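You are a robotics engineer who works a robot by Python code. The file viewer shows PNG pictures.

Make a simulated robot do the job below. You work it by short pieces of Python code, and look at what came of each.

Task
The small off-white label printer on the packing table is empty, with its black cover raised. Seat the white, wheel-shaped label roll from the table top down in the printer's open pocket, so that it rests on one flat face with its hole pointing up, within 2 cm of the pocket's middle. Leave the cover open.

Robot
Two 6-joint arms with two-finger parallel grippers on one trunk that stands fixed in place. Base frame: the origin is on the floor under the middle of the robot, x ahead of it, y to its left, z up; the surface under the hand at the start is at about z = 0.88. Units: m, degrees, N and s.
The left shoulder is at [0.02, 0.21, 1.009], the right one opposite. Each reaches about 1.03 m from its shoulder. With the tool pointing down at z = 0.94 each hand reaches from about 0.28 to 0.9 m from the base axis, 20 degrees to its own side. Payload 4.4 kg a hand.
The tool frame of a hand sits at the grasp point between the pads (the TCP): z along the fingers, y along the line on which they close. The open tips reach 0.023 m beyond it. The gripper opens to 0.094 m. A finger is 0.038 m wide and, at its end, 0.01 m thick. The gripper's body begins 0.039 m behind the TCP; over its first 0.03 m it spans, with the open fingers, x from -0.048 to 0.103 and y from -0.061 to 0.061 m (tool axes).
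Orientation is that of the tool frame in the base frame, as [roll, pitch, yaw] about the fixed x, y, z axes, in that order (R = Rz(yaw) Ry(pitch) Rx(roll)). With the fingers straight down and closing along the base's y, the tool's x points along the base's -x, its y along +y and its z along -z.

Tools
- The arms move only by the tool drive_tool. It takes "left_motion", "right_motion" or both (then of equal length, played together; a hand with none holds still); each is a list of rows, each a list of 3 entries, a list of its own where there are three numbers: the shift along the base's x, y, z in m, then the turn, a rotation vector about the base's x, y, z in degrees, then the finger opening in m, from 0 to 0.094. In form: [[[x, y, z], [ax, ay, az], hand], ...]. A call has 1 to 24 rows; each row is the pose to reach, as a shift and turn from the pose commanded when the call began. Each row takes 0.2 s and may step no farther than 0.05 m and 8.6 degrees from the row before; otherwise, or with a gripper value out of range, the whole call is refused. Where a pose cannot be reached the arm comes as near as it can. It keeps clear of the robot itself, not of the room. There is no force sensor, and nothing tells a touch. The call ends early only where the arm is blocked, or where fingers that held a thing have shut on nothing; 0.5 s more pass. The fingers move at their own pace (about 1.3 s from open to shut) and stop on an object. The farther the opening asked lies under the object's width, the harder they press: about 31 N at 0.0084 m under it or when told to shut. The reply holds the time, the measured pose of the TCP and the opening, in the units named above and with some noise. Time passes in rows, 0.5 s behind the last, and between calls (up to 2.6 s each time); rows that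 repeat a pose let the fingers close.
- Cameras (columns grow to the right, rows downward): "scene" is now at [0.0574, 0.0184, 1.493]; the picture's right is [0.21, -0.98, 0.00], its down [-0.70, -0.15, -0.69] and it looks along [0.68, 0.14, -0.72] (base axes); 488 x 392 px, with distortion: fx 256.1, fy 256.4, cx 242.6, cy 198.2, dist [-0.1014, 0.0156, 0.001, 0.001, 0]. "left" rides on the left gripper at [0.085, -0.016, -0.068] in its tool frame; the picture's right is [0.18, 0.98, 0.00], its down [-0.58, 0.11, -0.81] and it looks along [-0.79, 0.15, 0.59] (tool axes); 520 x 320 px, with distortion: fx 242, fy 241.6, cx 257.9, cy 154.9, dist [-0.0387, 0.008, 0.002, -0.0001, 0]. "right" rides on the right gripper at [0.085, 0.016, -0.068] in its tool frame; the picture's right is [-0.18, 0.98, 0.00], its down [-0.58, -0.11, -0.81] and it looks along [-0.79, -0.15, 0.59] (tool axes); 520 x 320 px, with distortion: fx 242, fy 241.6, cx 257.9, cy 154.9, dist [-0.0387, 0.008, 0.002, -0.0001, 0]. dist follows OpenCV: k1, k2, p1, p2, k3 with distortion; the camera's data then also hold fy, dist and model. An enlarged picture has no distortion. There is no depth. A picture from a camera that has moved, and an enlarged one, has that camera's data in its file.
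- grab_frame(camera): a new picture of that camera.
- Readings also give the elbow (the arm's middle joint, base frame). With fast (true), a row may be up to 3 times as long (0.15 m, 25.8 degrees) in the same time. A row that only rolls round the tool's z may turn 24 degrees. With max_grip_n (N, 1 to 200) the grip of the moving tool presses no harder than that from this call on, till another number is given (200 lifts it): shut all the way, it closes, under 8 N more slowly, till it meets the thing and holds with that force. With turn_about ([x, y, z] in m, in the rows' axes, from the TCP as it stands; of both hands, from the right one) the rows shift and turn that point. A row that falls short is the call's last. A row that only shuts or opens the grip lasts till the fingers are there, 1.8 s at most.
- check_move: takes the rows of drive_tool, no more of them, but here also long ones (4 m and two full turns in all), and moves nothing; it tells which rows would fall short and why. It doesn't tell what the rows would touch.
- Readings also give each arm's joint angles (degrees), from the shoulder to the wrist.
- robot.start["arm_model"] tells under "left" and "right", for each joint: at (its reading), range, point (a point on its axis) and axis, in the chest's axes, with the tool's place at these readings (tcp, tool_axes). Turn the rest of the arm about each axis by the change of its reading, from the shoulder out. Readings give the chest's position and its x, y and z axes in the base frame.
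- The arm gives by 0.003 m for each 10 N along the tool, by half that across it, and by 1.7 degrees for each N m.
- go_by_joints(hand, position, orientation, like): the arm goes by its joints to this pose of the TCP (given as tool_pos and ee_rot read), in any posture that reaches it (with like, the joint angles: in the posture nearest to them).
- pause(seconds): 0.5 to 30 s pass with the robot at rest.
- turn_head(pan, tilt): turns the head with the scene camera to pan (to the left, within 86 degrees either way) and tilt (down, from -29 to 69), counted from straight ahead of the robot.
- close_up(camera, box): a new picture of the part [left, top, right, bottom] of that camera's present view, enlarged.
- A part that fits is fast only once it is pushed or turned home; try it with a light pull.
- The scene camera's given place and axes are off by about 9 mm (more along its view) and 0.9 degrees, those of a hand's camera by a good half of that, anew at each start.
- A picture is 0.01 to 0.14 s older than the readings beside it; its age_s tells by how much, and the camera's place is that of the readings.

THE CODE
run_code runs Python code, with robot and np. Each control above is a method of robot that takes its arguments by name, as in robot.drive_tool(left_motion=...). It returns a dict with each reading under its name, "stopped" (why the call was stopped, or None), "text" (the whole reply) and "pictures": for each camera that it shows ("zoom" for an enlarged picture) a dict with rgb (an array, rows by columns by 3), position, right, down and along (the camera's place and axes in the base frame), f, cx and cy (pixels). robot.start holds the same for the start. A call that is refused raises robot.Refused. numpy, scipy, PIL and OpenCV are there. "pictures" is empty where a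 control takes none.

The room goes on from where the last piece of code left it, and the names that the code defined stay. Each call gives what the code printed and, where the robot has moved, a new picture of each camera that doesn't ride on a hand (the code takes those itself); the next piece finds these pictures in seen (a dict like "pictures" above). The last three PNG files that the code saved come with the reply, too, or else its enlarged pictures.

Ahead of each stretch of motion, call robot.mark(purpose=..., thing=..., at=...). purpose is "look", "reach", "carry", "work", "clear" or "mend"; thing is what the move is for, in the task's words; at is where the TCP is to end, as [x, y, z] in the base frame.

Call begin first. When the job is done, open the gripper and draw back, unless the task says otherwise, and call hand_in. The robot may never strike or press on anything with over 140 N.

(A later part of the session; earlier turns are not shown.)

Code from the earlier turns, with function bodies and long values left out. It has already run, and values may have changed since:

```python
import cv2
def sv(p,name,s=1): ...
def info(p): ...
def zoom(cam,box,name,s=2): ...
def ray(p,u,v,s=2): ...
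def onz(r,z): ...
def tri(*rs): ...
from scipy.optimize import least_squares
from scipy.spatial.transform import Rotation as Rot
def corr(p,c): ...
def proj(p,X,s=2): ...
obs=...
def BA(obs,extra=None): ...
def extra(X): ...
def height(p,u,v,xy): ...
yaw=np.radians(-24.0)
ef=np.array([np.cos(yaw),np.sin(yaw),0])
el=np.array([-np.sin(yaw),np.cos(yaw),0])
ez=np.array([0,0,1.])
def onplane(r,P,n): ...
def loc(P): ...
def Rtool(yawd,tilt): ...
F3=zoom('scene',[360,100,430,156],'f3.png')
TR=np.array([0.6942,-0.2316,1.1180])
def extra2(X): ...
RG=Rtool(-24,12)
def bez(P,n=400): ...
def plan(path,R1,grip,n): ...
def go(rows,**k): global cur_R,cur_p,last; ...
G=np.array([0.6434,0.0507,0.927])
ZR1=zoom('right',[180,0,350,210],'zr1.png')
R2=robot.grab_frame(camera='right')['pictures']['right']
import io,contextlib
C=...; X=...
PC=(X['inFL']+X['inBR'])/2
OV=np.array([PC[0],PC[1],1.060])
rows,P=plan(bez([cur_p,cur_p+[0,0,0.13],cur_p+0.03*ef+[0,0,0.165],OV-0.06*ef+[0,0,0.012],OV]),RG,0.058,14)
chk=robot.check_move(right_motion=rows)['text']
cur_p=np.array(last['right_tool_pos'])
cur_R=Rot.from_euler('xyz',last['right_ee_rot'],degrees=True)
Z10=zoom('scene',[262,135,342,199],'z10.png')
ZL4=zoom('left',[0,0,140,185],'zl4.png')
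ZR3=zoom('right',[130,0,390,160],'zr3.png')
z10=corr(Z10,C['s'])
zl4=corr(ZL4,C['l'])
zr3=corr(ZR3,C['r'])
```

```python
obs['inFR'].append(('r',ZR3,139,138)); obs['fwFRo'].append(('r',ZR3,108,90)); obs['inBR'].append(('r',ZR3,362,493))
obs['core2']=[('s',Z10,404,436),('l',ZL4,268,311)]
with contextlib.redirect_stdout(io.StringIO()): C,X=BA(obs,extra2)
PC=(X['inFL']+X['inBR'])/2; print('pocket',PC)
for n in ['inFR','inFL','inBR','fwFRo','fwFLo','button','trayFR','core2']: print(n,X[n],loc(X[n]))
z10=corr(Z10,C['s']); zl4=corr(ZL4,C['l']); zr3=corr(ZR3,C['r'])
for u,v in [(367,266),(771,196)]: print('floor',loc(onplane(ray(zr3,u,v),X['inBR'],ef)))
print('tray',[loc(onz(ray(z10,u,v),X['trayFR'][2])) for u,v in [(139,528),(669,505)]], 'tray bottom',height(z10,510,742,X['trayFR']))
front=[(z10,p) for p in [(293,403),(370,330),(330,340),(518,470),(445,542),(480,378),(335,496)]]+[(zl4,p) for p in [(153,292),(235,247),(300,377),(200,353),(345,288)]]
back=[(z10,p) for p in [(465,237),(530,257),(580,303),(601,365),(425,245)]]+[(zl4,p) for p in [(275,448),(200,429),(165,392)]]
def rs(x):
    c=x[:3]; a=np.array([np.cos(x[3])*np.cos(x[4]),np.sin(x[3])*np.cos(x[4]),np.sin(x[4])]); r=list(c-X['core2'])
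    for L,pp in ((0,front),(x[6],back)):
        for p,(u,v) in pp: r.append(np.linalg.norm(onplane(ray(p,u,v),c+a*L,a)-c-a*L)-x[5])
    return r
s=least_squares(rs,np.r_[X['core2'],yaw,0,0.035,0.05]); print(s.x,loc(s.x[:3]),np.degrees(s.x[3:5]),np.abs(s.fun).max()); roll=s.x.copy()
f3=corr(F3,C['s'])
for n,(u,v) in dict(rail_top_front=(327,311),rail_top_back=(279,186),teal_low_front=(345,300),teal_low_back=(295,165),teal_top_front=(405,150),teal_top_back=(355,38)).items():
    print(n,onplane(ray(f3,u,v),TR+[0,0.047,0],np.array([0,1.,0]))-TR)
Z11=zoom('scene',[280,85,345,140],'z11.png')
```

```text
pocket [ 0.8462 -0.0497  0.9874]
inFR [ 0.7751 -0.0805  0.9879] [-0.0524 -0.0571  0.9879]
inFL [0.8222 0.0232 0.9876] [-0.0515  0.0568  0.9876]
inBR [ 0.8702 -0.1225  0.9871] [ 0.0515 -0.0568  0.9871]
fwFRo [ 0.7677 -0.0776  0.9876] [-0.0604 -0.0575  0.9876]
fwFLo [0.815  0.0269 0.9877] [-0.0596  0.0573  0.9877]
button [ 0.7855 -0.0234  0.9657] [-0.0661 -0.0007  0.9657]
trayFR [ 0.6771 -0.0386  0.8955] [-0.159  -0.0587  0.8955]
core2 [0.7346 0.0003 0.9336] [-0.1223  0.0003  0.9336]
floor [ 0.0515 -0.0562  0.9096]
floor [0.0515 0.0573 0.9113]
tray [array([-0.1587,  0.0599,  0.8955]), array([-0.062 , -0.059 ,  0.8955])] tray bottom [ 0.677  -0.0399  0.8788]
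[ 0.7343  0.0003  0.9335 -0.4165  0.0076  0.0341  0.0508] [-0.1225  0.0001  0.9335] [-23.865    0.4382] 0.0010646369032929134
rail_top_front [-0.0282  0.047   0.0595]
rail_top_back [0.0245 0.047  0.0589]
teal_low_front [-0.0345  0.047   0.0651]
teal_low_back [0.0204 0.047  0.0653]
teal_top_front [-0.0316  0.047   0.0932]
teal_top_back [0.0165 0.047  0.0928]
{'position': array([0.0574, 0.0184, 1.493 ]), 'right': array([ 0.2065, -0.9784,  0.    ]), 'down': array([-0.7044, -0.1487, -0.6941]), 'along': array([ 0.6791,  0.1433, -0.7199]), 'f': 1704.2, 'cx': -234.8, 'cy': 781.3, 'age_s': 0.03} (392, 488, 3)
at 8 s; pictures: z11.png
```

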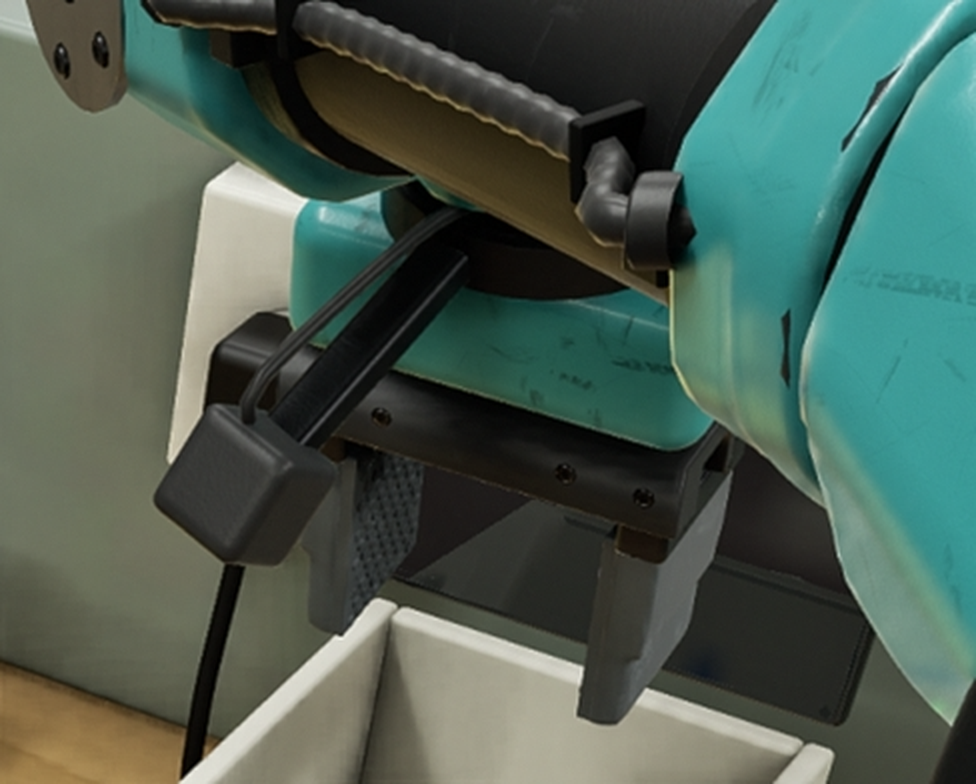

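```python
def W(f,l,z): return np.array([PC[0],PC[1],0])+f*ef+l*el+z*ez
def RT(tilt,rl): return Rtool(-24,tilt)*Rot.from_rotvec([0,0,rl],degrees=True)
AM=robot.start['arm_model']['right']; CH=np.array([0,0,1.009])
def fk(q):
    R=np.eye(3); t=np.zeros(3); pts=[]
    for i in range(7):
        p=np.array(AM['point'][i]); a=np.array(AM['axis'][i]); pts.append(R@p+t+CH)
        Ri=Rot.from_rotvec(a*np.radians(q[i]-AM['at'][i])).as_matrix()
        t=R@(p-Ri@p)+t; R=R@Ri
    return R@np.array(AM['tcp'])+t+CH, R@np.array(AM['tool_axes']).T, pts
def ik(p,R,q0):
    def f(q):
        P,M,_=fk(q); return np.r_[(P-p)*5,Rot.from_matrix(M@R.as_matrix().T).as_rotvec(),q[2]*1e-2]
    s=least_squares(f,q0); return s.x,s.cost
def boxpts(x,y,z,n=5): return np.array([[a,b,c] for a in np.linspace(*x,n) for b in np.linspace(*y,n) for c in np.linspace(*z,n)])
def toolpts(w):
    return dict(fing=np.r_[boxpts((-.019,.019),(w/2,w/2+.014),(-.039,.023)),boxpts((-.019,.019),(-w/2-.014,-w/2),(-.039,.023))],
      body=boxpts((-.048,.048),(-.05,.05),(-.11,-.039),13),cam=boxpts((.07,.105),(-.002,.034),(-.095,-.055)),wrist=boxpts((-.055,.055),(-.055,.055),(-.22,-.11)))
OB=dict(table=([-.275,-1,0],[.3,1,.8788]),tray=([-.16,-.06,.87],[-.06,.06,.8985]),front=([-.06,-.065,.87],[-.0515,.065,.9877]),button=([-.067,-.01,.955],[-.06,.01,.976]),
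 back=([.0515,-.065,.87],[.06,.065,.9877]),lw=([-.06,.057,.87],[.06,.065,.9877]),rw=([-.06,-.065,.87],[.06,-.057,.9877]),cover=([.06,-.065,.985],[.08,.065,1.125]),bags=([-.19,-.28,.87],[0,-.168,1.03]))
def clear(poses,w,held=None,rollbox=False):
    best={}; ob=dict(OB)
    if rollbox: ob['roll']=([-.1225,-.035,.898],[-.0718,.035,.969])
    for k,(p,R) in enumerate(poses):
        tp=toolpts(w)
        if held is not None: tp['held']=held
        for n,Q in tp.items():
            Wp=R.apply(Q)+p; d=Wp-PC; Lc=np.c_[d@ef,d@el,Wp[:,2]]
            for o,(lo,hi) in ob.items():
                e=np.maximum(np.array(lo)-Lc,Lc-np.array(hi)); dist=(np.linalg.norm(np.maximum(e,0),axis=1)+np.minimum(e.max(1),0)).min()
                if dist<best.get((n,o),(9,))[0]: best[(n,o)]=(round(float(dist),4),k)
    print({k:v for k,v in best.items() if v[0]<0.03})
def mkrows(poses,grip):
    rows=[]; qp=np.array([0,0,0,1.])
    for p,R in poses:
        q=(R*cur_R.inv()).as_quat()
        if q@qp<0:q=-q
        qp=q; n=np.linalg.norm(q[:3]); rv=q[:3]/max(n,1e-12)*np.degrees(2*np.arctan2(n,q[3]))
        rows.append([(p-cur_p).tolist(),rv.tolist(),grip])
    pp=[(cur_p,cur_R)]+list(poses)
    print('max step',max(np.linalg.norm(a[0]-b[0]) for a,b in zip(pp,pp[1:])),max(np.degrees((a[1]*b[1].inv()).magnitude()) for a,b in zip(pp,pp[1:])),np.linalg.norm(np.diff([[0,0,0]]+[r[1] for r in rows],axis=0),axis=1).max())
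    return rows
def along(path,u):
    s=np.r_[0,np.cumsum(np.linalg.norm(np.diff(path,axis=0),axis=1))]
    return np.stack([np.interp(u*s[-1],s,path[:,i]) for i in range(3)],1)
def ease(n): return (1-np.cos(np.pi*np.arange(1,n+1)/n))/2
TH=16
G2=W(-0.1225+0.011,0.0002,0.9335-0.002); RG2=RT(90-TH,-180)
PRE2=W(-0.172,0.0002,0.957)
w=np.ones(24); w[0]=w[-1]=0.55; u=np.cumsum(w)/w.sum()
Pp=along(bez([cur_p,W(-0.13,0,1.075),W(-0.19,0,1.04),PRE2]),0.5*u+0.5*ease(24))
poses=[(p,RT(12+(70-12)*a,-176*a)) for p,a in zip(Pp,u)]
clear(poses,0.094,rollbox=True); clear([(G2,RG2)],0.094,rollbox=True)
rows=mkrows(poses,0.094)
q=np.array(last['right_joint angles'])
for p,R in poses[::2]+[poses[-1],(G2,RG2)]:
    q,c=ik(p,R,q); pts=fk(q)[2]; print(loc(p),q.round(0),'elbow',pts[3],'wrist',pts[5],round(c,6))
print(robot.check_move(right_motion=rows)['text'])
```

```text
{('fing', 'tray'): (0.027, 21), ('fing', 'roll'): (0.0223, 22)}
{('fing', 'table'): (0.0281, 0), ('fing', 'tray'): (0.0084, 0), ('fing', 'front'): (0.0242, 0), ('fing', 'lw'): (0.0242, 0), ('fing', 'rw'): (0.0242, 0), ('fing', 'roll'): (0.0118, 0), ('body', 'table'): (0.0173, 0), ('body', 'tray'): (0.0022, 0), ('body', 'roll'): (0.0181, 0)}
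max step 0.011585923753432217 8.021522514757386 9.223339437957959
[-0.0387 -0.0009  1.0688] [-23.  59.   0.  52. -30.  71.  51.] elbow [ 0.4056 -0.1245  1.2627] wrist [ 0.7731 -0.0181  1.241 ] 0.0
[-0.0515 -0.0008  1.0693] [-25.  55.   0.  62. -36.  63.  43.] elbow [ 0.3889 -0.1328  1.2888] wrist [ 0.7477 -0.0067  1.2372] 0.0
[-0.0678 -0.0006  1.0691] [-26.  51.  -0.  71. -43.  57.  35.] elbow [ 0.3727 -0.1396  1.3107] wrist [0.7198 0.0059 1.2315] 0.0
[-0.0868 -0.0005  1.0676] [-27.  49.   0.  80. -52.  53.  30.] elbow [ 0.3577 -0.1453  1.3286] wrist [0.6897 0.0195 1.2232] 0.0
[-0.1077 -0.0003  1.0636] [-28.  46.   0.  88. -62.  50.  25.] elbow [ 0.345  -0.1499  1.3423] wrist [0.6585 0.0336 1.2113] 0.0
[-0.1292 -0.0002  1.0562] [-28.  45.   0.  95. -73.  48.  22.] elbow [ 0.3361 -0.1527  1.3513] wrist [0.6275 0.0475 1.1947] 0.0
[-0.1488 -0.0001  1.0441] [-29.  44.   0. 101. -84.  49.  18.] elbow [ 0.3325 -0.1532  1.3546] wrist [0.5989 0.0604 1.1724] 0.0
[-0.1639  0.      1.0272] [-29.  45.   0. 106. -94.  51.  13.] elbow [ 0.3355 -0.151   1.3516] wrist [0.5753 0.0709 1.1444] 0.0
[-0.1723  0.0001  1.0077] [ -28.   47.    0.  109. -103.   55.    7.] elbow [ 0.3443 -0.1471  1.3425] wrist [0.5587 0.0784 1.1128] 0.0
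[-0.1751  0.0001  0.9888] [ -27.   49.   -0.  111. -111.   59.   -1.] elbow [ 0.3564 -0.1425  1.3294] wrist [0.5483 0.0831 1.0811] 0.0
[-0.1745  0.0002  0.9726] [ -26.   51.    0.  112. -117.   64.  -12.] elbow [ 0.3694 -0.1382  1.3142] wrist [0.542  0.086  1.0513] 0.0
[-0.1726  0.0002  0.9599] [ -25.   53.    0.  112. -122.   70.  -23.] elbow [ 0.3817 -0.1344  1.2985] wrist [0.538  0.0877 1.0245] 0.0
[-0.172   0.0002  0.957 ] [ -25.   54.   -0.  112. -123.   71.  -26.] elbow [ 0.3849 -0.1334  1.2942] wrist [0.5372 0.0881 1.0175] 0.0
[-0.1115  0.0002  0.9315] [ -19.   59.   -0.  104. -130.   72.  -31.] elbow [ 0.4177 -0.1491  1.2508] wrist [0.589  0.0651 0.9803] 0.0
every row is in reach
at 8 s; pictures: scene
```

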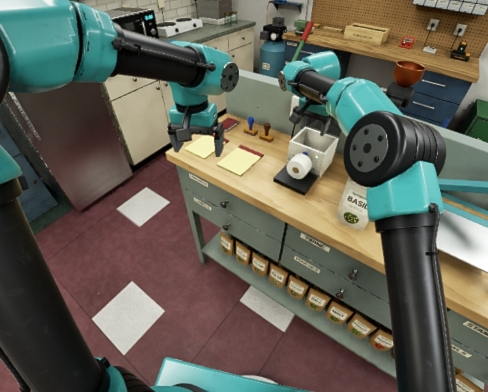

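```python
robot.mark(purpose='mend',thing='label roll',at=G2.tolist())
go(rows)
R4=robot.grab_frame(camera='right')['pictures']['right']; sv(R4,'r4.png',2); r4=corr(R4,C['r'])
for n in ['core2','led','button','fwFRo','fwFLo']: print(n,proj(r4,X[n]))
Z12=zoom('scene',[235,125,355,225],'z12.png')
ZL5=zoom('left',[0,0,140,185],'zl5.png')
```

```text
stopped None cmd [0.6892 0.0205 0.957 ] [-169.1506  -69.62    -35.555 ]
{'clock': 13.1, 'right_tool_pos': [0.6898, 0.0209, 0.9546], 'right_ee_rot': [-168.7, -69.4, -36.1], 'right_gripper_width': 0.0939, 'right_joint angles': [-24.8, 54.1, 0.0, 112.2, -123.1, 71.1, -26.1], 'right_elbow': [0.3852, -0.1346, 1.2925], "right joints allow a turn about the tool's z of": [190.0, -140.0]}
core2 [530.6421 180.0872]
led [ 621.8573 -102.8647]
button [488.8753 -40.0254]
fwFRo [ 689.7598 -214.9988]
fwFLo [268.337  -62.4999]
{'position': array([0.0575, 0.0185, 1.493 ]), 'right': array([ 0.2065, -0.9784,  0.    ]), 'down': array([-0.7044, -0.1487, -0.6941]), 'along': array([ 0.6791,  0.1433, -0.7199]), 'f': 978.4, 'cx': 37.9, 'cy': 287.6, 'age_s': 0.045} (392, 488, 3)
{'position': array([0.4624, 0.2305, 1.2002]), 'right': array([-0.1838,  0.9829, -0.0024]), 'down': array([0.5796, 0.1104, 0.8074]), 'along': array([ 0.7939,  0.147 , -0.59  ]), 'f': 400.5, 'cx': 461.9, 'cy': 270.3, 'age_s': 0.035} (321, 520, 3)
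at 13 s; pictures: scene, r4.png, z12.png, zl5.png
```

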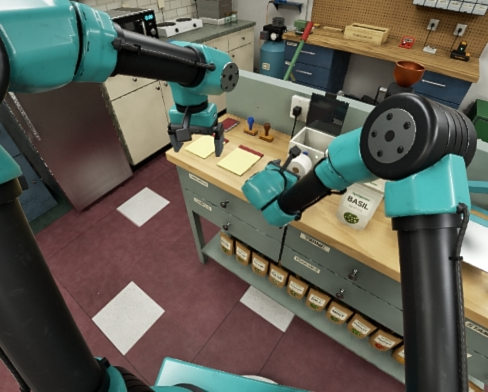

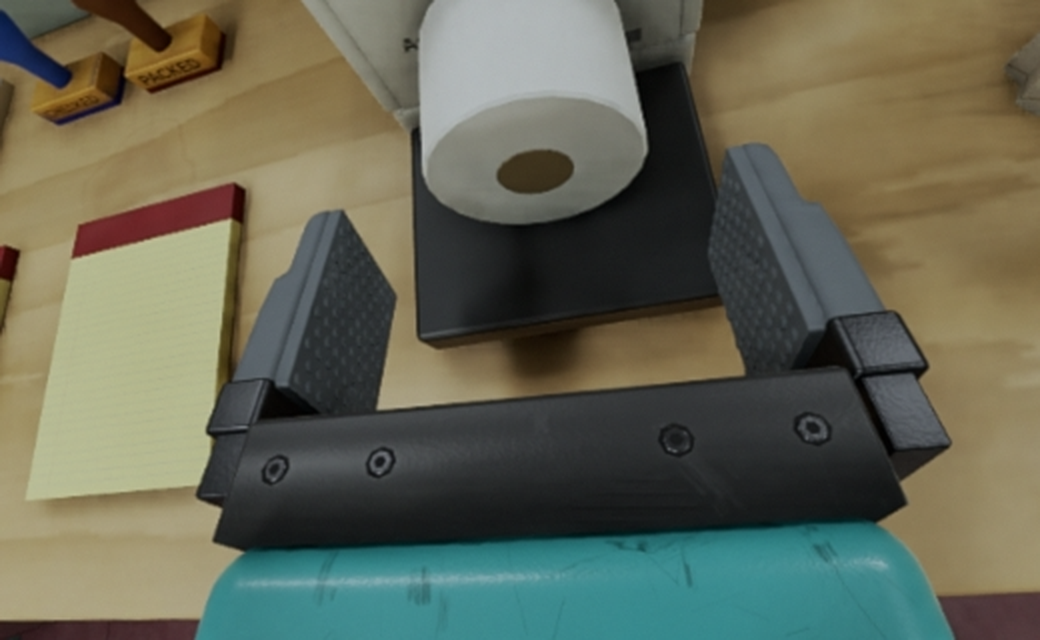

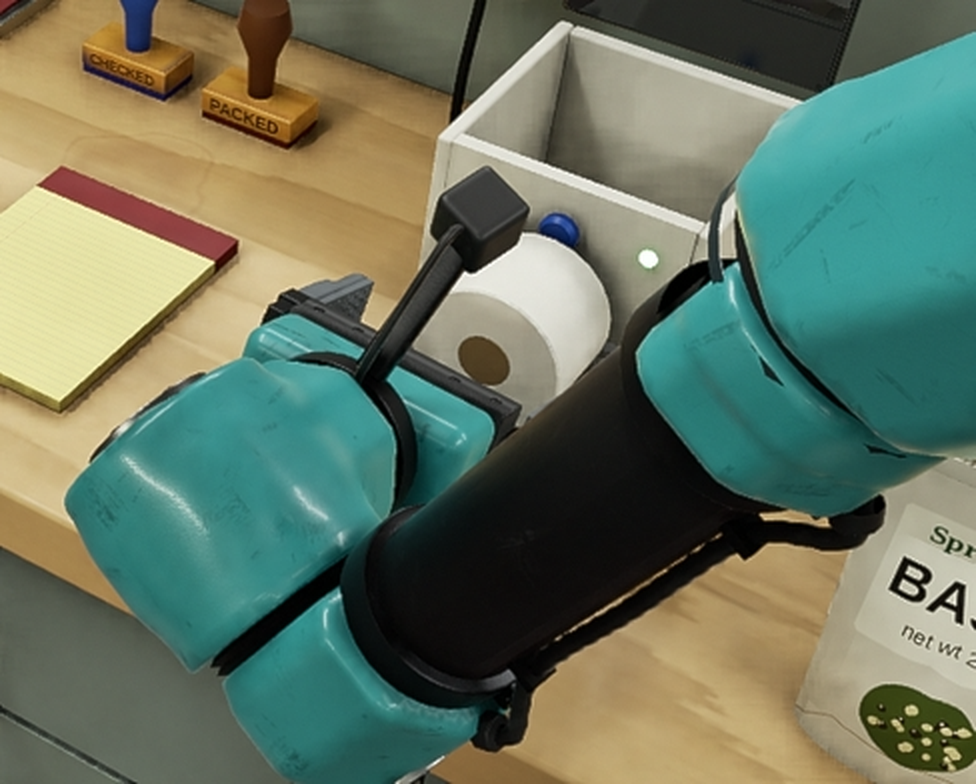

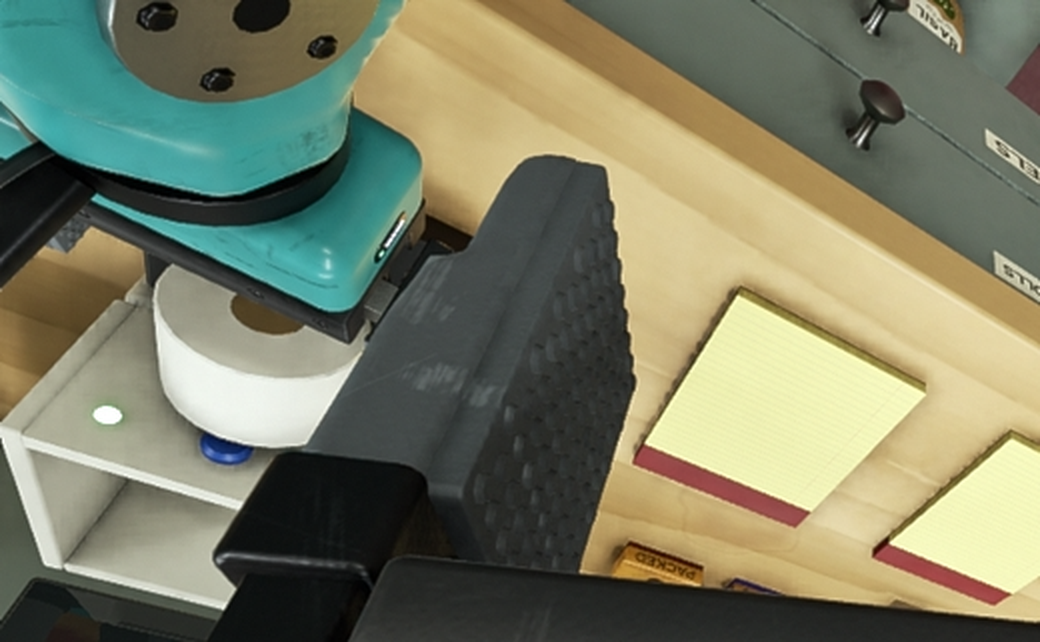

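```python
g=robot.grab_frame(camera='right'); print(g['text']); R4b=g['pictures']['right']; print(R4['position'],R4b['position'])
def core_px(p,seed,s=2):
    im=cv2.GaussianBlur(p['rgb'],(3,3),0).astype(float); sat=(im[...,0]-im[...,2])/(im[...,0]+im[...,2]+1)
    u,v=int(seed[0]/s),int(seed[1]/s); m=(sat>0.6*sat[v,u]).astype(np.uint8)
    n,lab=cv2.connectedComponents(m); ys,xs=np.nonzero(lab==lab[v,u]); return (xs.mean()+.5)*s-.5,(ys.mean()+.5)*s-.5,len(xs)
for p in (R4,R4b):
    u,v,a=core_px(p,(535,171)); c=corr(p,C['r'])
    print(u,v,a,loc(onz(ray(c,u,v),0.9335)),loc(onplane(ray(c,u,v),X['core2'],ef)),loc(tri(ray(c,u,v),ray(z10,404,436),ray(zl4,268,311))[0]))
    print('tray FL bottom',loc(onz(ray(c,433,349),0.8788)),'top',loc(onz(ray(c,420,339),0.8965)))
```

```text
taken
[0.6487 0.0131 1.0576] [0.6487 0.0131 1.0576]
534.980701754386 171.17368421052632 570 [-0.1194 -0.0015  0.9335] [-0.1223 -0.0021  0.9379] [-0.1197 -0.0002  0.9321]
tray FL bottom [-0.1574  0.0591  0.8788] top [-0.1572  0.0569  0.8965]
534.9359861591696 171.26124567474048 578 [-0.1194 -0.0015  0.9335] [-0.1223 -0.0021  0.9379] [-0.1197 -0.0003  0.9321]
tray FL bottom [-0.1574  0.0591  0.8788] top [-0.1572  0.0569  0.8965]
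at 13 s; pictures: none, as the robot has not moved
```

```python
cur_p=cur_p+np.array([0.0004,0.0002,-0.002])
G2=W(-0.1095,-0.0008,0.9318)
u=ease(5); Pp=along(bez([cur_p,G2]),u)
poses=[(p,RT(70+4*a,-176-4*a)) for p,a in zip(Pp,np.minimum(1,u*1.5))]
rows=mkrows(poses,0.094); rows.append([rows[-1][0],rows[-1][1],0.0])
robot.mark(purpose='mend',thing='label roll',at=G2.tolist())
go(rows); print(loc(np.array(last['right_tool_pos'])))
R5=robot.grab_frame(camera='right')['pictures']['right']; sv(R5,'r5.png',2)
Z13=zoom('scene',[250,125,350,205],'z13.png')
```

```text
max step 0.02052317692963792 2.622038939684686 2.622039107692487
stopped None cmd [ 0.7458 -0.0059  0.9318] [-180.  -74.  -24.]
{'clock': 15.5, 'right_tool_pos': [0.7453, -0.0067, 0.9343], 'right_ee_rot': [179.4, -74.1, -23.6], 'right_gripper_width': 0.0686, 'right_joint angles': [-19.2, 58.7, 0.0, 104.3, -130.0, 71.6, -31.5], 'right_elbow': [0.4176, -0.1528, 1.2508], "right joints allow a turn about the tool's z of": [200.0, -140.0]}
[-0.1097 -0.0018  0.9343]
{'position': array([0.0574, 0.0185, 1.493 ]), 'right': array([ 0.2065, -0.9784,  0.    ]), 'down': array([-0.7044, -0.1487, -0.6941]), 'along': array([ 0.6791,  0.1433, -0.7199]), 'f': 1215.6, 'cx': -35.3, 'cy': 357.8, 'age_s': 0.037} (392, 488, 3)
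at 16 s; pictures: scene, r5.png, z13.png
```

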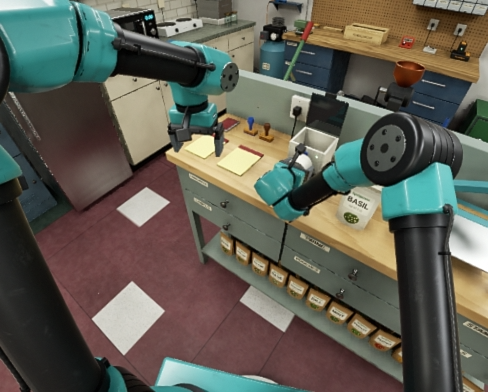

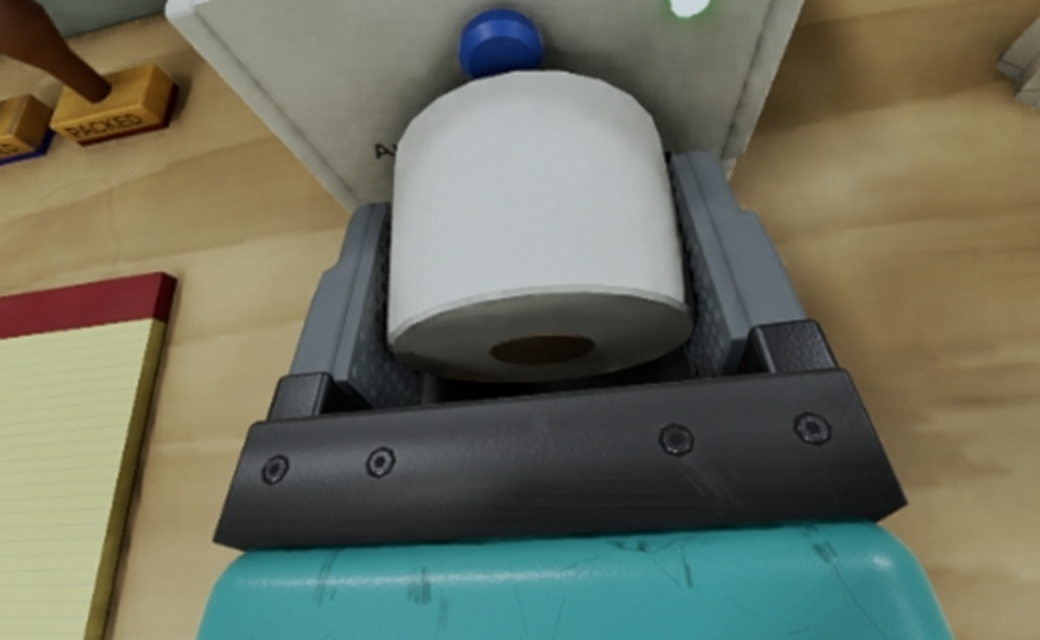

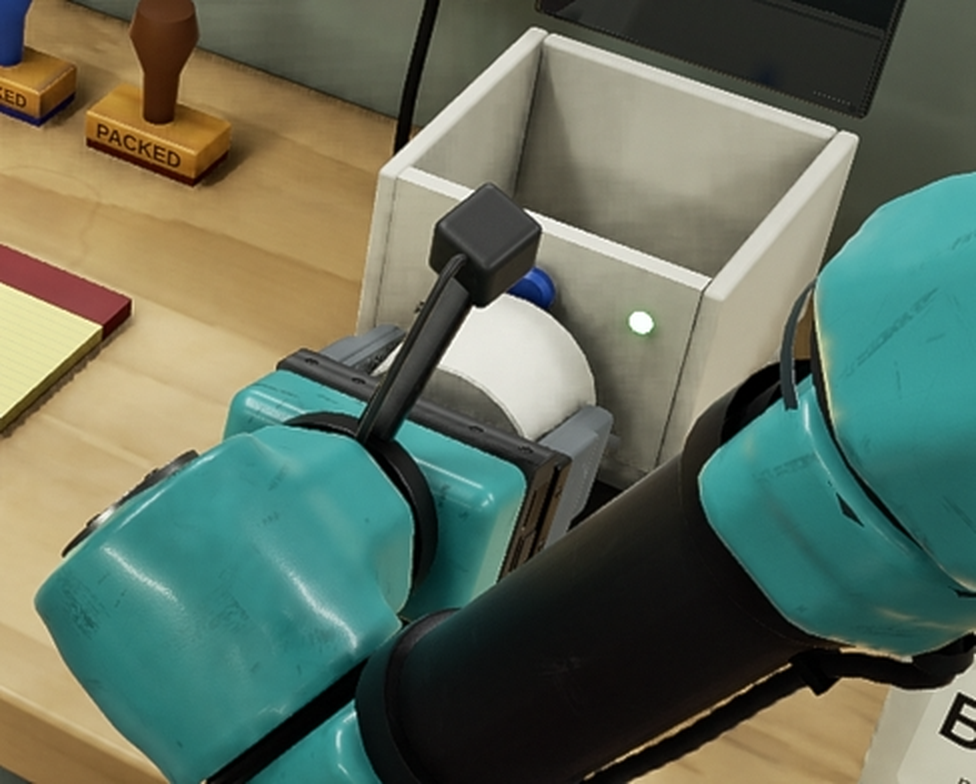

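```python
def meas(): return np.array(last['right_tool_pos']),Rot.from_euler('xyz',last['right_ee_rot'],degrees=True)
mp,mR=meas(); r5=corr(R5,C['r'])
cf=onz(ray(r5,543,350),0.9328); print('face',loc(cf))
hc=mR.inv().apply(cf-mp); ha=mR.inv().apply(ef); print(hc,ha)
b1=np.cross(ha,[0,1,0]); b1/=np.linalg.norm(b1); b2=np.cross(ha,b1)
HELD=np.array([hc+ha*L+0.035*(np.cos(t)*b1+np.sin(t)*b2) for L in (0,.0125,.025,.0375,.0505) for t in np.linspace(0,2*np.pi,32,endpoint=False)])
M1=W(-0.132,0,0.975)
u=ease(7); Pp=along(bez([cur_p,W(-0.127,0,0.945),M1]),u); ur=np.clip((u-0.1)/0.9,0,1)
poses1=[(p,RT(74-8*a,-180+24*a)) for p,a in zip(Pp,ur)]
clear(poses1,0.069,HELD)
OV=W(0.004,0,1.056)
w=np.ones(24); w[0]=w[-1]=0.3; w[1]=w[-2]=0.7; u=np.cumsum(w)/w.sum()
Pp=along(bez([M1,W(-0.135,0,1.06),W(-0.10,0,1.075),OV]),u)
poses2=[(p,RT(66-(66-TH)*a,-156+156*a)) for p,a in zip(Pp,u)]
clear(poses2,0.069,HELD)
rows=mkrows(poses1,0.0)
chk=robot.check_move(right_motion=rows)['text']; print(chk)
if 'every row' in chk:
    robot.mark(purpose='carry',thing='label roll',at=W(0.004,0,0.949).tolist())
    go(rows); print(loc(meas()[0]))
    R6=robot.grab_frame(camera='right')['pictures']['right']; sv(R6,'r6.png',2)
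    print(core_px(R5,(543,350)),core_px(R6,(543,350)))
```

```text
face [-0.1203 -0.0017  0.9328]
[-0.0044 -0.0001 -0.0098] [ 0.274  -0.0031  0.9617]
{('fing', 'table'): (0.0299, 0), ('fing', 'tray'): (0.0102, 0), ('fing', 'front'): (0.0241, 0), ('fing', 'lw'): (0.0258, 0), ('fing', 'rw'): (0.0253, 0), ('body', 'table'): (0.0191, 0), ('body', 'tray'): (0.0022, 0), ('held', 'table'): (0.018, 0), ('held', 'tray'): (-0.0017, 0), ('held', 'front'): (0.0115, 0), ('held', 'button'): (0.0045, 0), ('held', 'lw'): (0.0253, 0), ('held', 'rw'): (0.0244, 0)}
{('body', 'cover'): (0.0206, 23), ('held', 'front'): (0.026, 16), ('held', 'button'): (0.0273, 0), ('held', 'cover'): (0.0194, 23)}
max step 0.011097284671637871 6.25459131892838 6.254598742782524
every row is in reach
stopped None cmd [0.7256 0.004  0.975 ] [-137.5869  -56.5706  -71.5869]
{'clock': 17.3, 'right_tool_pos': [0.725, 0.0025, 0.976], 'right_ee_rot': [-137.6, -56.4, -71.8], 'right_gripper_width': 0.0686, 'right_joint angles': [-23.0, 52.4, 0.0, 107.1, -120.0, 63.8, -13.0], 'right_elbow': [0.3864, -0.1485, 1.3002], "right joints allow a turn about the tool's z of": [180.0, -160.0]}
[-0.1319 -0.0016  0.976 ]
(np.float64(542.4504761904761), np.float64(349.44095238095235), 525) (np.float64(541.6081593927894), np.float64(349.646110056926), 527)
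at 17 s; pictures: scene, r6.png
```

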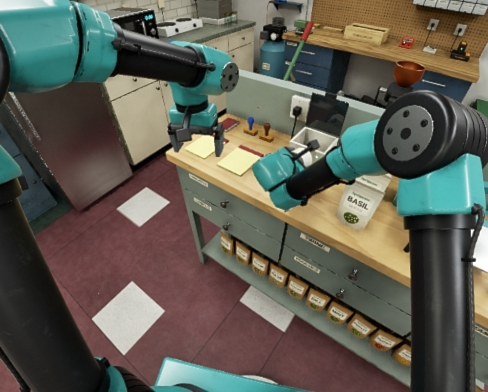

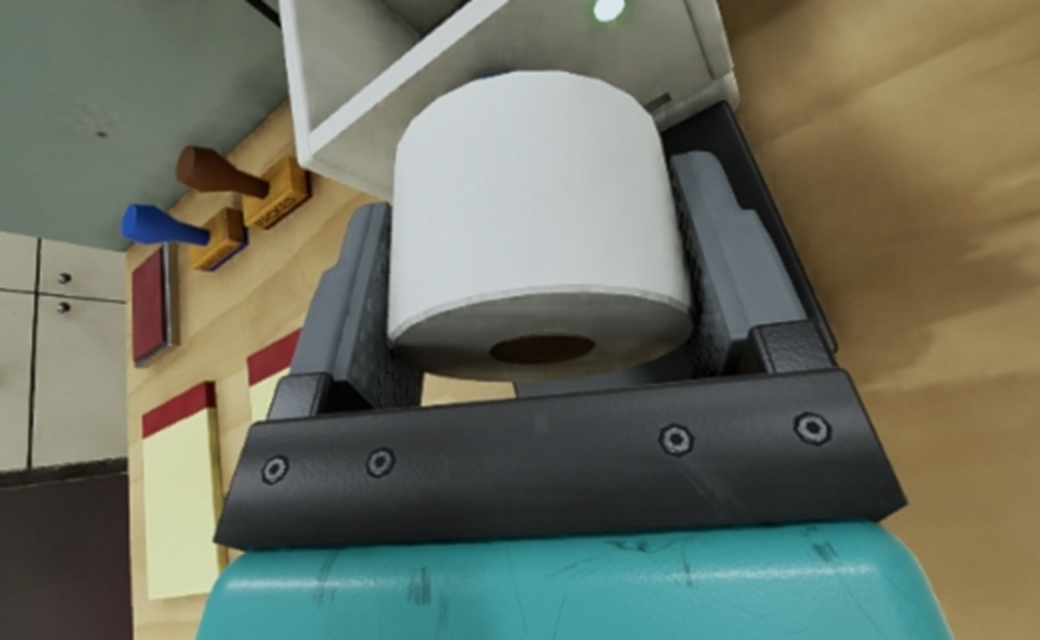

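```python
R6b=robot.grab_frame(camera='right')['pictures']['right']; cp=core_px(R6b,(543,350)); print(cp)
rows=mkrows(poses2,0.0)
chk=robot.check_move(right_motion=rows)['text']; print(chk)
if 'every row' in chk and abs(cp[1]-349.5)<4:
    robot.mark(purpose='carry',thing='label roll',at=W(0.004,0,0.949).tolist())
    go(rows); print(loc(meas()[0]))
    R7=robot.grab_frame(camera='right')['pictures']['right']; sv(R7,'r7.png',2)
    Z14=zoom('scene',[270,90,360,180],'z14.png')
    ZR7=zoom('right',[130,0,390,160],'zr7.png')
    print(core_px(R7,(543,350)))
```

```text
(np.float64(541.755985267035), np.float64(349.71915285451195), 543)
max step 0.009034805048849324 7.445783122274328 7.969851536085442
every row is in reach
stopped None cmd [ 0.8499 -0.0513  1.056 ] [180.  16. 156.]
{'clock': 22.5, 'right_tool_pos': [0.8485, -0.0525, 1.0565], 'right_ee_rot': [-180.0, 16.0, 156.1], 'right_gripper_width': 0.0686, 'right_joint angles': [-21.4, 64.9, 0.0, 39.6, -31.4, 73.2, 51.3], 'right_elbow': [0.4309, -0.1127, 1.2148], "right joints allow a turn about the tool's z of": [120.0, -220.0]}
[ 0.0033 -0.0017  1.0565]
{'position': array([0.0573, 0.0184, 1.493 ]), 'right': array([ 0.2065, -0.9784,  0.    ]), 'down': array([-0.7043, -0.1486, -0.6941]), 'along': array([ 0.6792,  0.1433, -0.7199]), 'f': 1061.0, 'cx': -65.9, 'cy': 466.9, 'age_s': 0.045} (392, 488, 3)
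{'position': array([0.7642, 0.0053, 1.0993]), 'right': array([0.5618, 0.8258, 0.0488]), 'down': array([ 0.2639, -0.2348,  0.9355]), 'along': array([ 0.7841, -0.5127, -0.3499]), 'f': 470.8, 'cx': 255.6, 'cy': 311.0, 'age_s': 0.016} (321, 520, 3)
(np.float64(541.14), np.float64(347.0217391304348), 575)
at 22 s; pictures: scene, r7.png, z14.png, zr7.png
```

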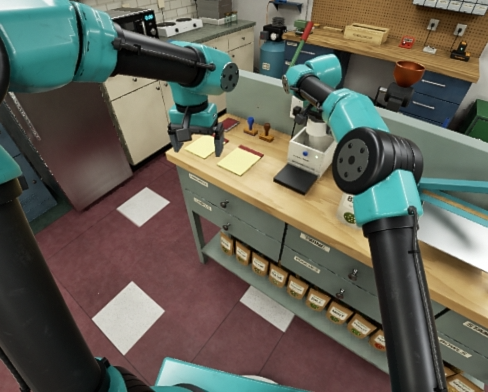

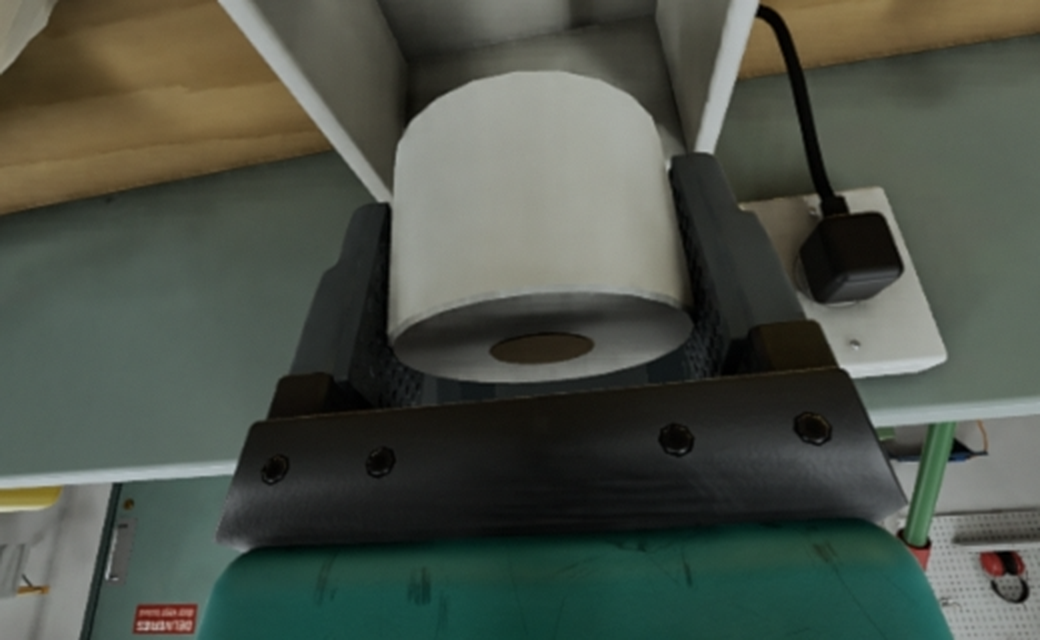

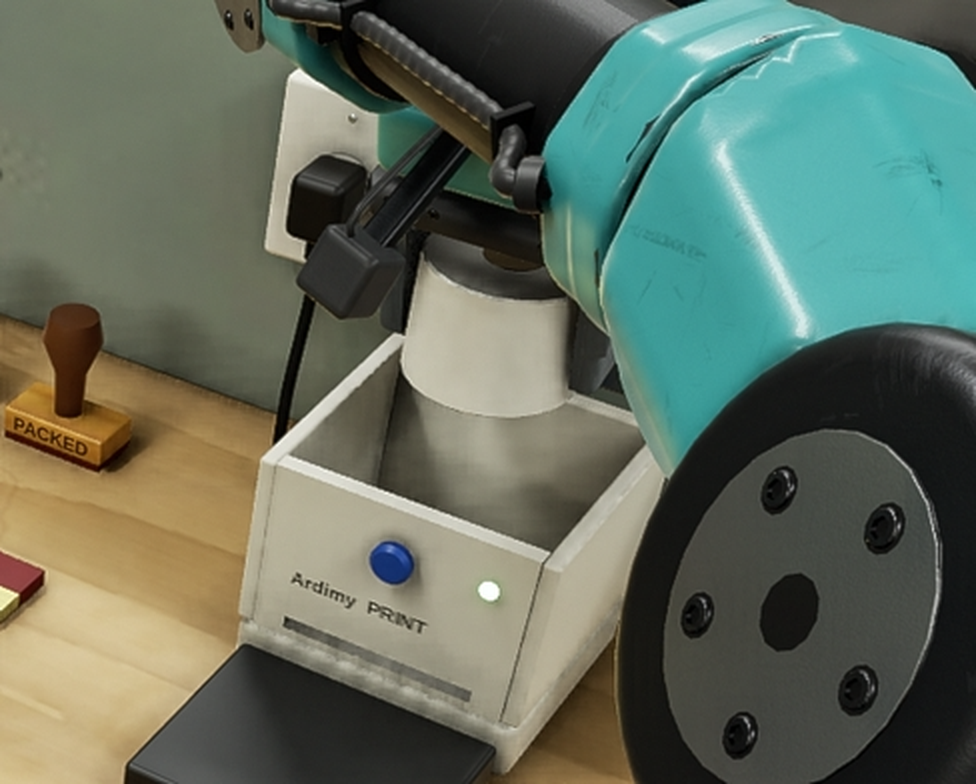

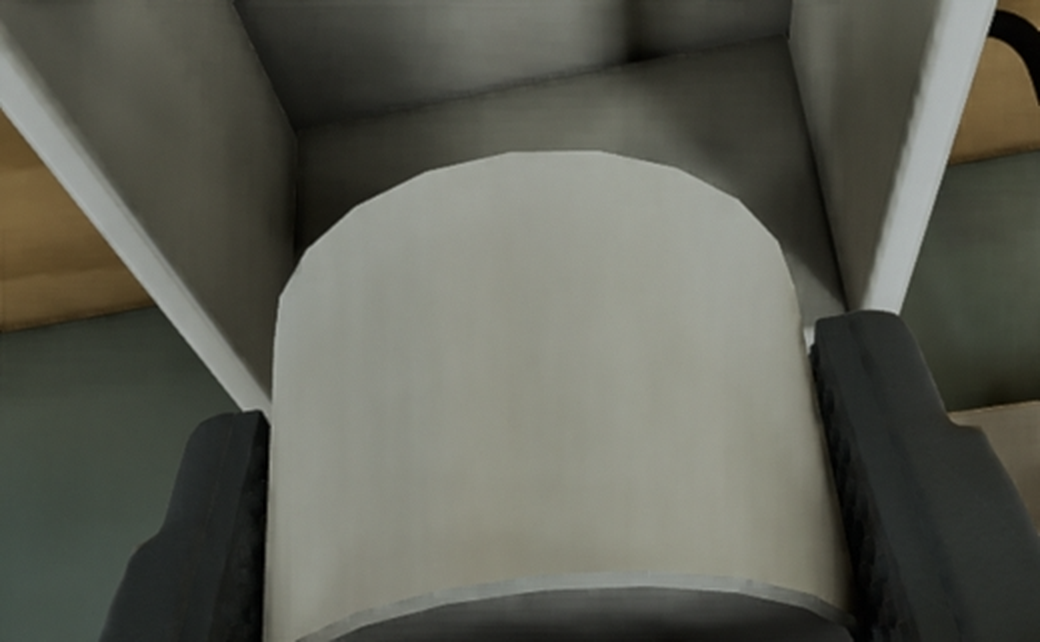

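```python
zr7=corr(ZR7,C['r'])
for uv in [(0,105),(243,411),(996,0),(902,315)]: print(loc(onz(ray(zr7,*uv),0.987)))
for uv in [(297,132),(789,37)]: print('floor',loc(onplane(ray(zr7,*uv),X['inBR'],ef)))
SET=W(0.007,0.0,0.949); q=np.array(last['right_joint angles'])
for z in (1.056,1.0,0.949):
    q,c=ik(W(0.007,0,z),RT(TH,0),q); pts=fk(q)[2]; print(q.round(0),pts[3],pts[4],pts[5])
    for bag in ([0.627,-0.139,1.028],[0.585,-0.231,1.028],[0.6915,-0.168,1.028]):
        seg=np.r_[np.linspace(pts[3],pts[4],20),np.linspace(pts[4],pts[5],30)]; print('  ',np.linalg.norm(seg-bag,axis=1).min())
clear([(SET,RT(TH,0))],0.076,HELD)
```

```text
[-0.0259 -0.0641  0.987 ]
[ 0.0479 -0.0647  0.987 ]
[-0.0107  0.0654  0.987 ]
[0.0519 0.0659 0.987 ]
floor [ 0.0515 -0.0561  0.9082]
floor [0.0515 0.0575 0.9108]
[-21.  66.  -0.  38. -31.  74.  51.] [ 0.4334 -0.1119  1.2086] [ 0.5498 -0.0736  1.2357] [ 0.808  -0.0326  1.2261]
   0.21903869702376735
   0.2559894209881742
   0.23353738938336122
[-20.  66.   0.  46. -33.  66.  54.] [ 0.4367 -0.1214  1.2062] [ 0.5546 -0.0793  1.2152] [ 0.808  -0.0326  1.1701]
   0.18824652607531278
   0.2402463232594935
   0.1986379484720809
[-19.  67.  -0.  51. -34.  60.  57.] [ 0.4432 -0.1253  1.1936] [ 0.5607 -0.0814  1.1892] [ 0.808  -0.0326  1.1191]
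   0.15705818391746007
   0.21791145109001825
   0.16701745305353885
{('fing', 'front'): (0.0295, 0), ('fing', 'back'): (0.0199, 0), ('fing', 'lw'): (0.005, 0), ('fing', 'rw'): (0.005, 0), ('body', 'front'): (-0.0017, 0), ('body', 'button'): (0.009, 0), ('body', 'back'): (0.0151, 0), ('body', 'lw'): (0.007, 0), ('body', 'rw'): (0.007, 0), ('body', 'cover'): (0.0176, 0), ('cam', 'front'): (0.0154, 0), ('cam', 'button'): (0.0107, 0), ('cam', 'lw'): (0.0277, 0), ('held', 'front'): (0.025, 0), ('held', 'back'): (0.0079, 0), ('held', 'lw'): (0.0221, 0), ('held', 'rw'): (0.0217, 0)}
at 22 s; pictures: none, as the robot has not moved
```

```python
SET=W(0.007,0.0018,0.9485)
Pp=along(bez([cur_p,W(0.007,0.0018,1.03),SET]),ease(9))
rows=mkrows([(p,RT(TH,0)) for p in Pp],0.0)
robot.mark(purpose='carry',thing='label roll',at=SET.tolist())
go(rows); print(loc(meas()[0]))
R8=robot.grab_frame(camera='right')['pictures']['right']; sv(R8,'r8.png',2)
Z15=zoom('scene',[270,100,360,180],'z15.png')
ZL8=zoom('left',[0,70,100,185],'zl8.png')
```

```text
max step 0.018685992563133434 1.256635164785484e-14 1.378052581529917e-18
stopped None cmd [ 0.8533 -0.0509  0.9485] [180.  16. 156.]
{'clock': 24.5, 'right_tool_pos': [0.8521, -0.0519, 0.9509], 'right_ee_rot': [-179.8, 16.1, 156.2], 'right_gripper_width': 0.0686, 'right_joint angles': [-18.7, 67.1, 0.0, 50.8, -34.6, 60.6, 56.9], 'right_elbow': [0.4442, -0.1234, 1.1938], "right joints allow a turn about the tool's z of": [110.0, -230.0]}
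[0.0063 0.0004 0.9509]
{'position': array([0.0575, 0.0184, 1.493 ]), 'right': array([ 0.2065, -0.9784,  0.    ]), 'down': array([-0.7044, -0.1487, -0.6941]), 'along': array([ 0.6791,  0.1433, -0.7199]), 'f': 1197.4, 'cx': -104.8, 'cy': 476.6, 'age_s': 0.035} (392, 488, 3)
{'position': array([0.4624, 0.2304, 1.2002]), 'right': array([-0.1837,  0.983 , -0.0024]), 'down': array([0.5796, 0.1103, 0.8074]), 'along': array([ 0.7939,  0.147 , -0.5899]), 'f': 648.6, 'cx': 748.1, 'cy': 238.9, 'age_s': 0.025} (321, 520, 3)
at 25 s; pictures: scene, r8.png, z15.png, zl8.png
```

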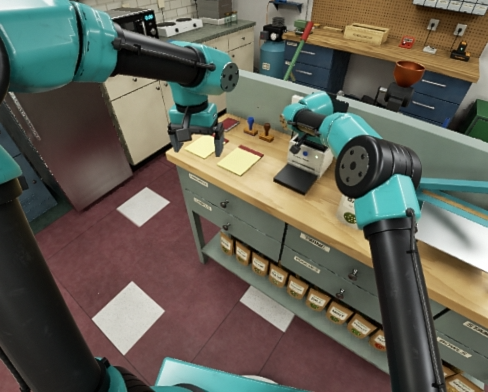

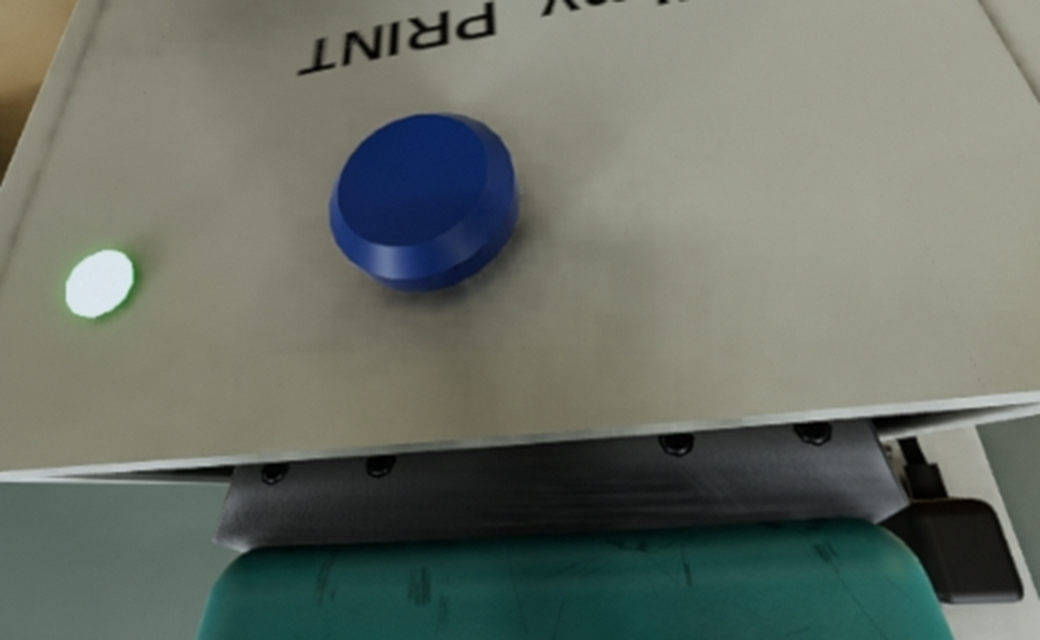

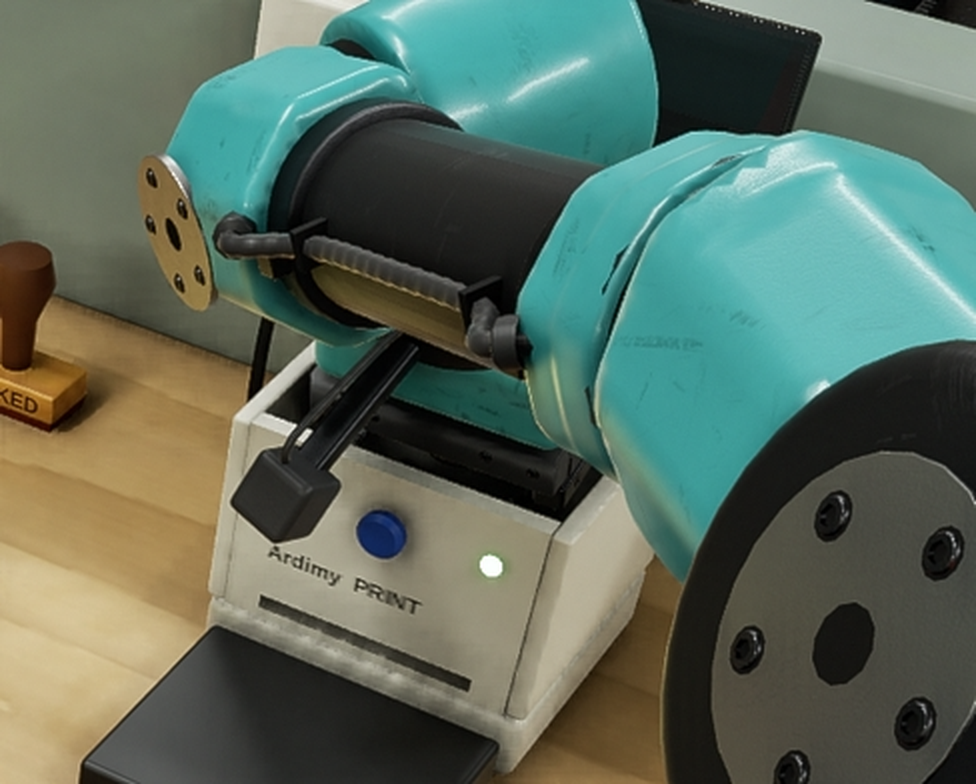

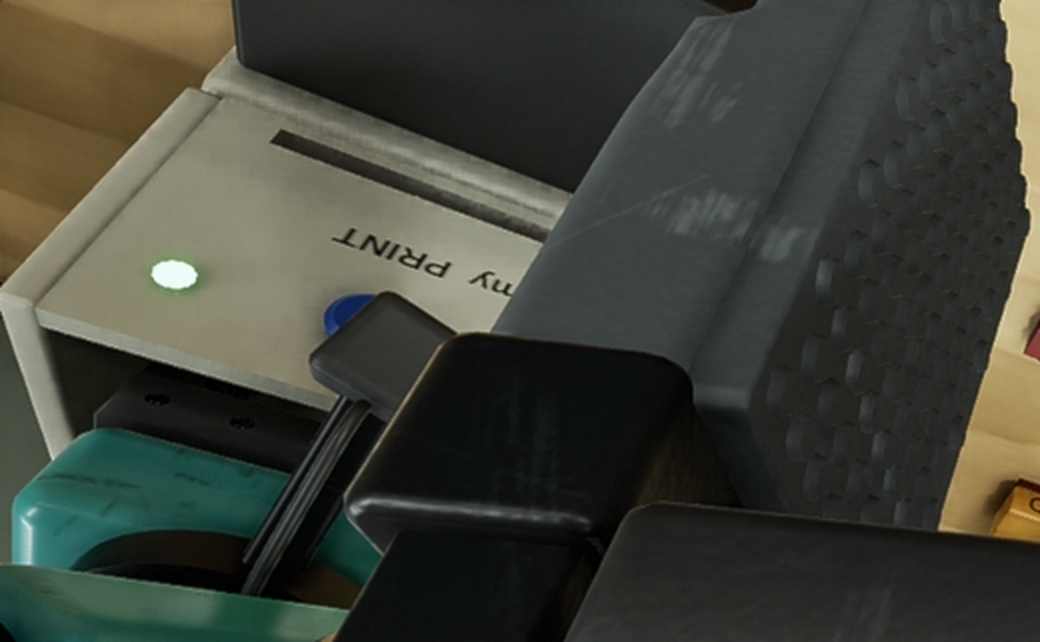

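```python
END=W(-0.075,0.0018,1.11)
u=ease(11); Pp=along(np.r_[bez([cur_p,W(0.007,0.0018,1.01)])[:-1],bez([W(0.007,0.0018,1.01),W(0.007,0.0018,1.08),END])],u)
poses=[(p,RT(TH-4*np.clip((a-0.45)/0.55,0,1),0)) for p,a in zip(Pp,u)]
clear(poses,0.076)
rows=[[[0,0,0],[0,0,0],0.076]]+mkrows(poses,0.076)
chk=robot.check_move(right_motion=rows)['text']; print(chk)
if 'every row' in chk:
    robot.mark(purpose='clear',thing='label roll',at=END.tolist())
    go(rows); print(loc(meas()[0]))
    R9=robot.grab_frame(camera='right')['pictures']['right']; sv(R9,'r9.png',2)
    Z16=zoom('scene',[270,90,360,180],'z16.png')
    ZR9=zoom('right',[150,0,370,140],'zr9.png')
```

```text
{('fing', 'front'): (0.0295, 0), ('fing', 'back'): (0.0199, 2), ('fing', 'lw'): (0.0032, 3), ('fing', 'rw'): (0.0068, 2), ('fing', 'cover'): (0.0284, 3), ('body', 'front'): (-0.0, 0), ('body', 'button'): (0.0101, 0), ('body', 'back'): (0.018, 0), ('body', 'lw'): (0.0052, 0), ('body', 'rw'): (0.0088, 0), ('body', 'cover'): (0.0176, 0), ('cam', 'front'): (0.0154, 0), ('cam', 'button'): (0.0132, 0), ('cam', 'lw'): (0.0262, 0)}
max step 0.02840414593264702 0.9930915444676367 0.9930915444676373
every row is in reach
stopped None cmd [ 0.7784 -0.0175  1.11  ] [180.  12. 156.]
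{'clock': 27.5, 'right_tool_pos': [0.7774, -0.0173, 1.1102], 'right_ee_rot': [-180.0, 12.1, 156.2], 'right_gripper_width': 0.0757, 'right_joint angles': [-26.3, 53.9, 0.0, 55.9, -28.6, 73.0, 57.3], 'right_elbow': [0.3803, -0.1254, 1.2933], "right joints allow a turn about the tool's z of": [110.0, -230.0]}
[-0.076   0.0016  1.1102]
{'position': array([0.0574, 0.0184, 1.493 ]), 'right': array([ 0.2065, -0.9785,  0.    ]), 'down': array([-0.7044, -0.1486, -0.6941]), 'along': array([ 0.6791,  0.1433, -0.7199]), 'f': 1061.0, 'cx': -65.9, 'cy': 466.9, 'age_s': 0.045} (392, 488, 3)
{'position': array([0.6949, 0.0366, 1.1591]), 'right': array([0.5613, 0.8267, 0.0392]), 'down': array([ 0.3197, -0.2602,  0.9111]), 'along': array([ 0.7634, -0.4989, -0.4103]), 'f': 537.3, 'cx': 255.0, 'cy': 354.0, 'age_s': 0.017} (321, 520, 3)
at 28 s; pictures: scene, r9.png, z16.png, zr9.png
```

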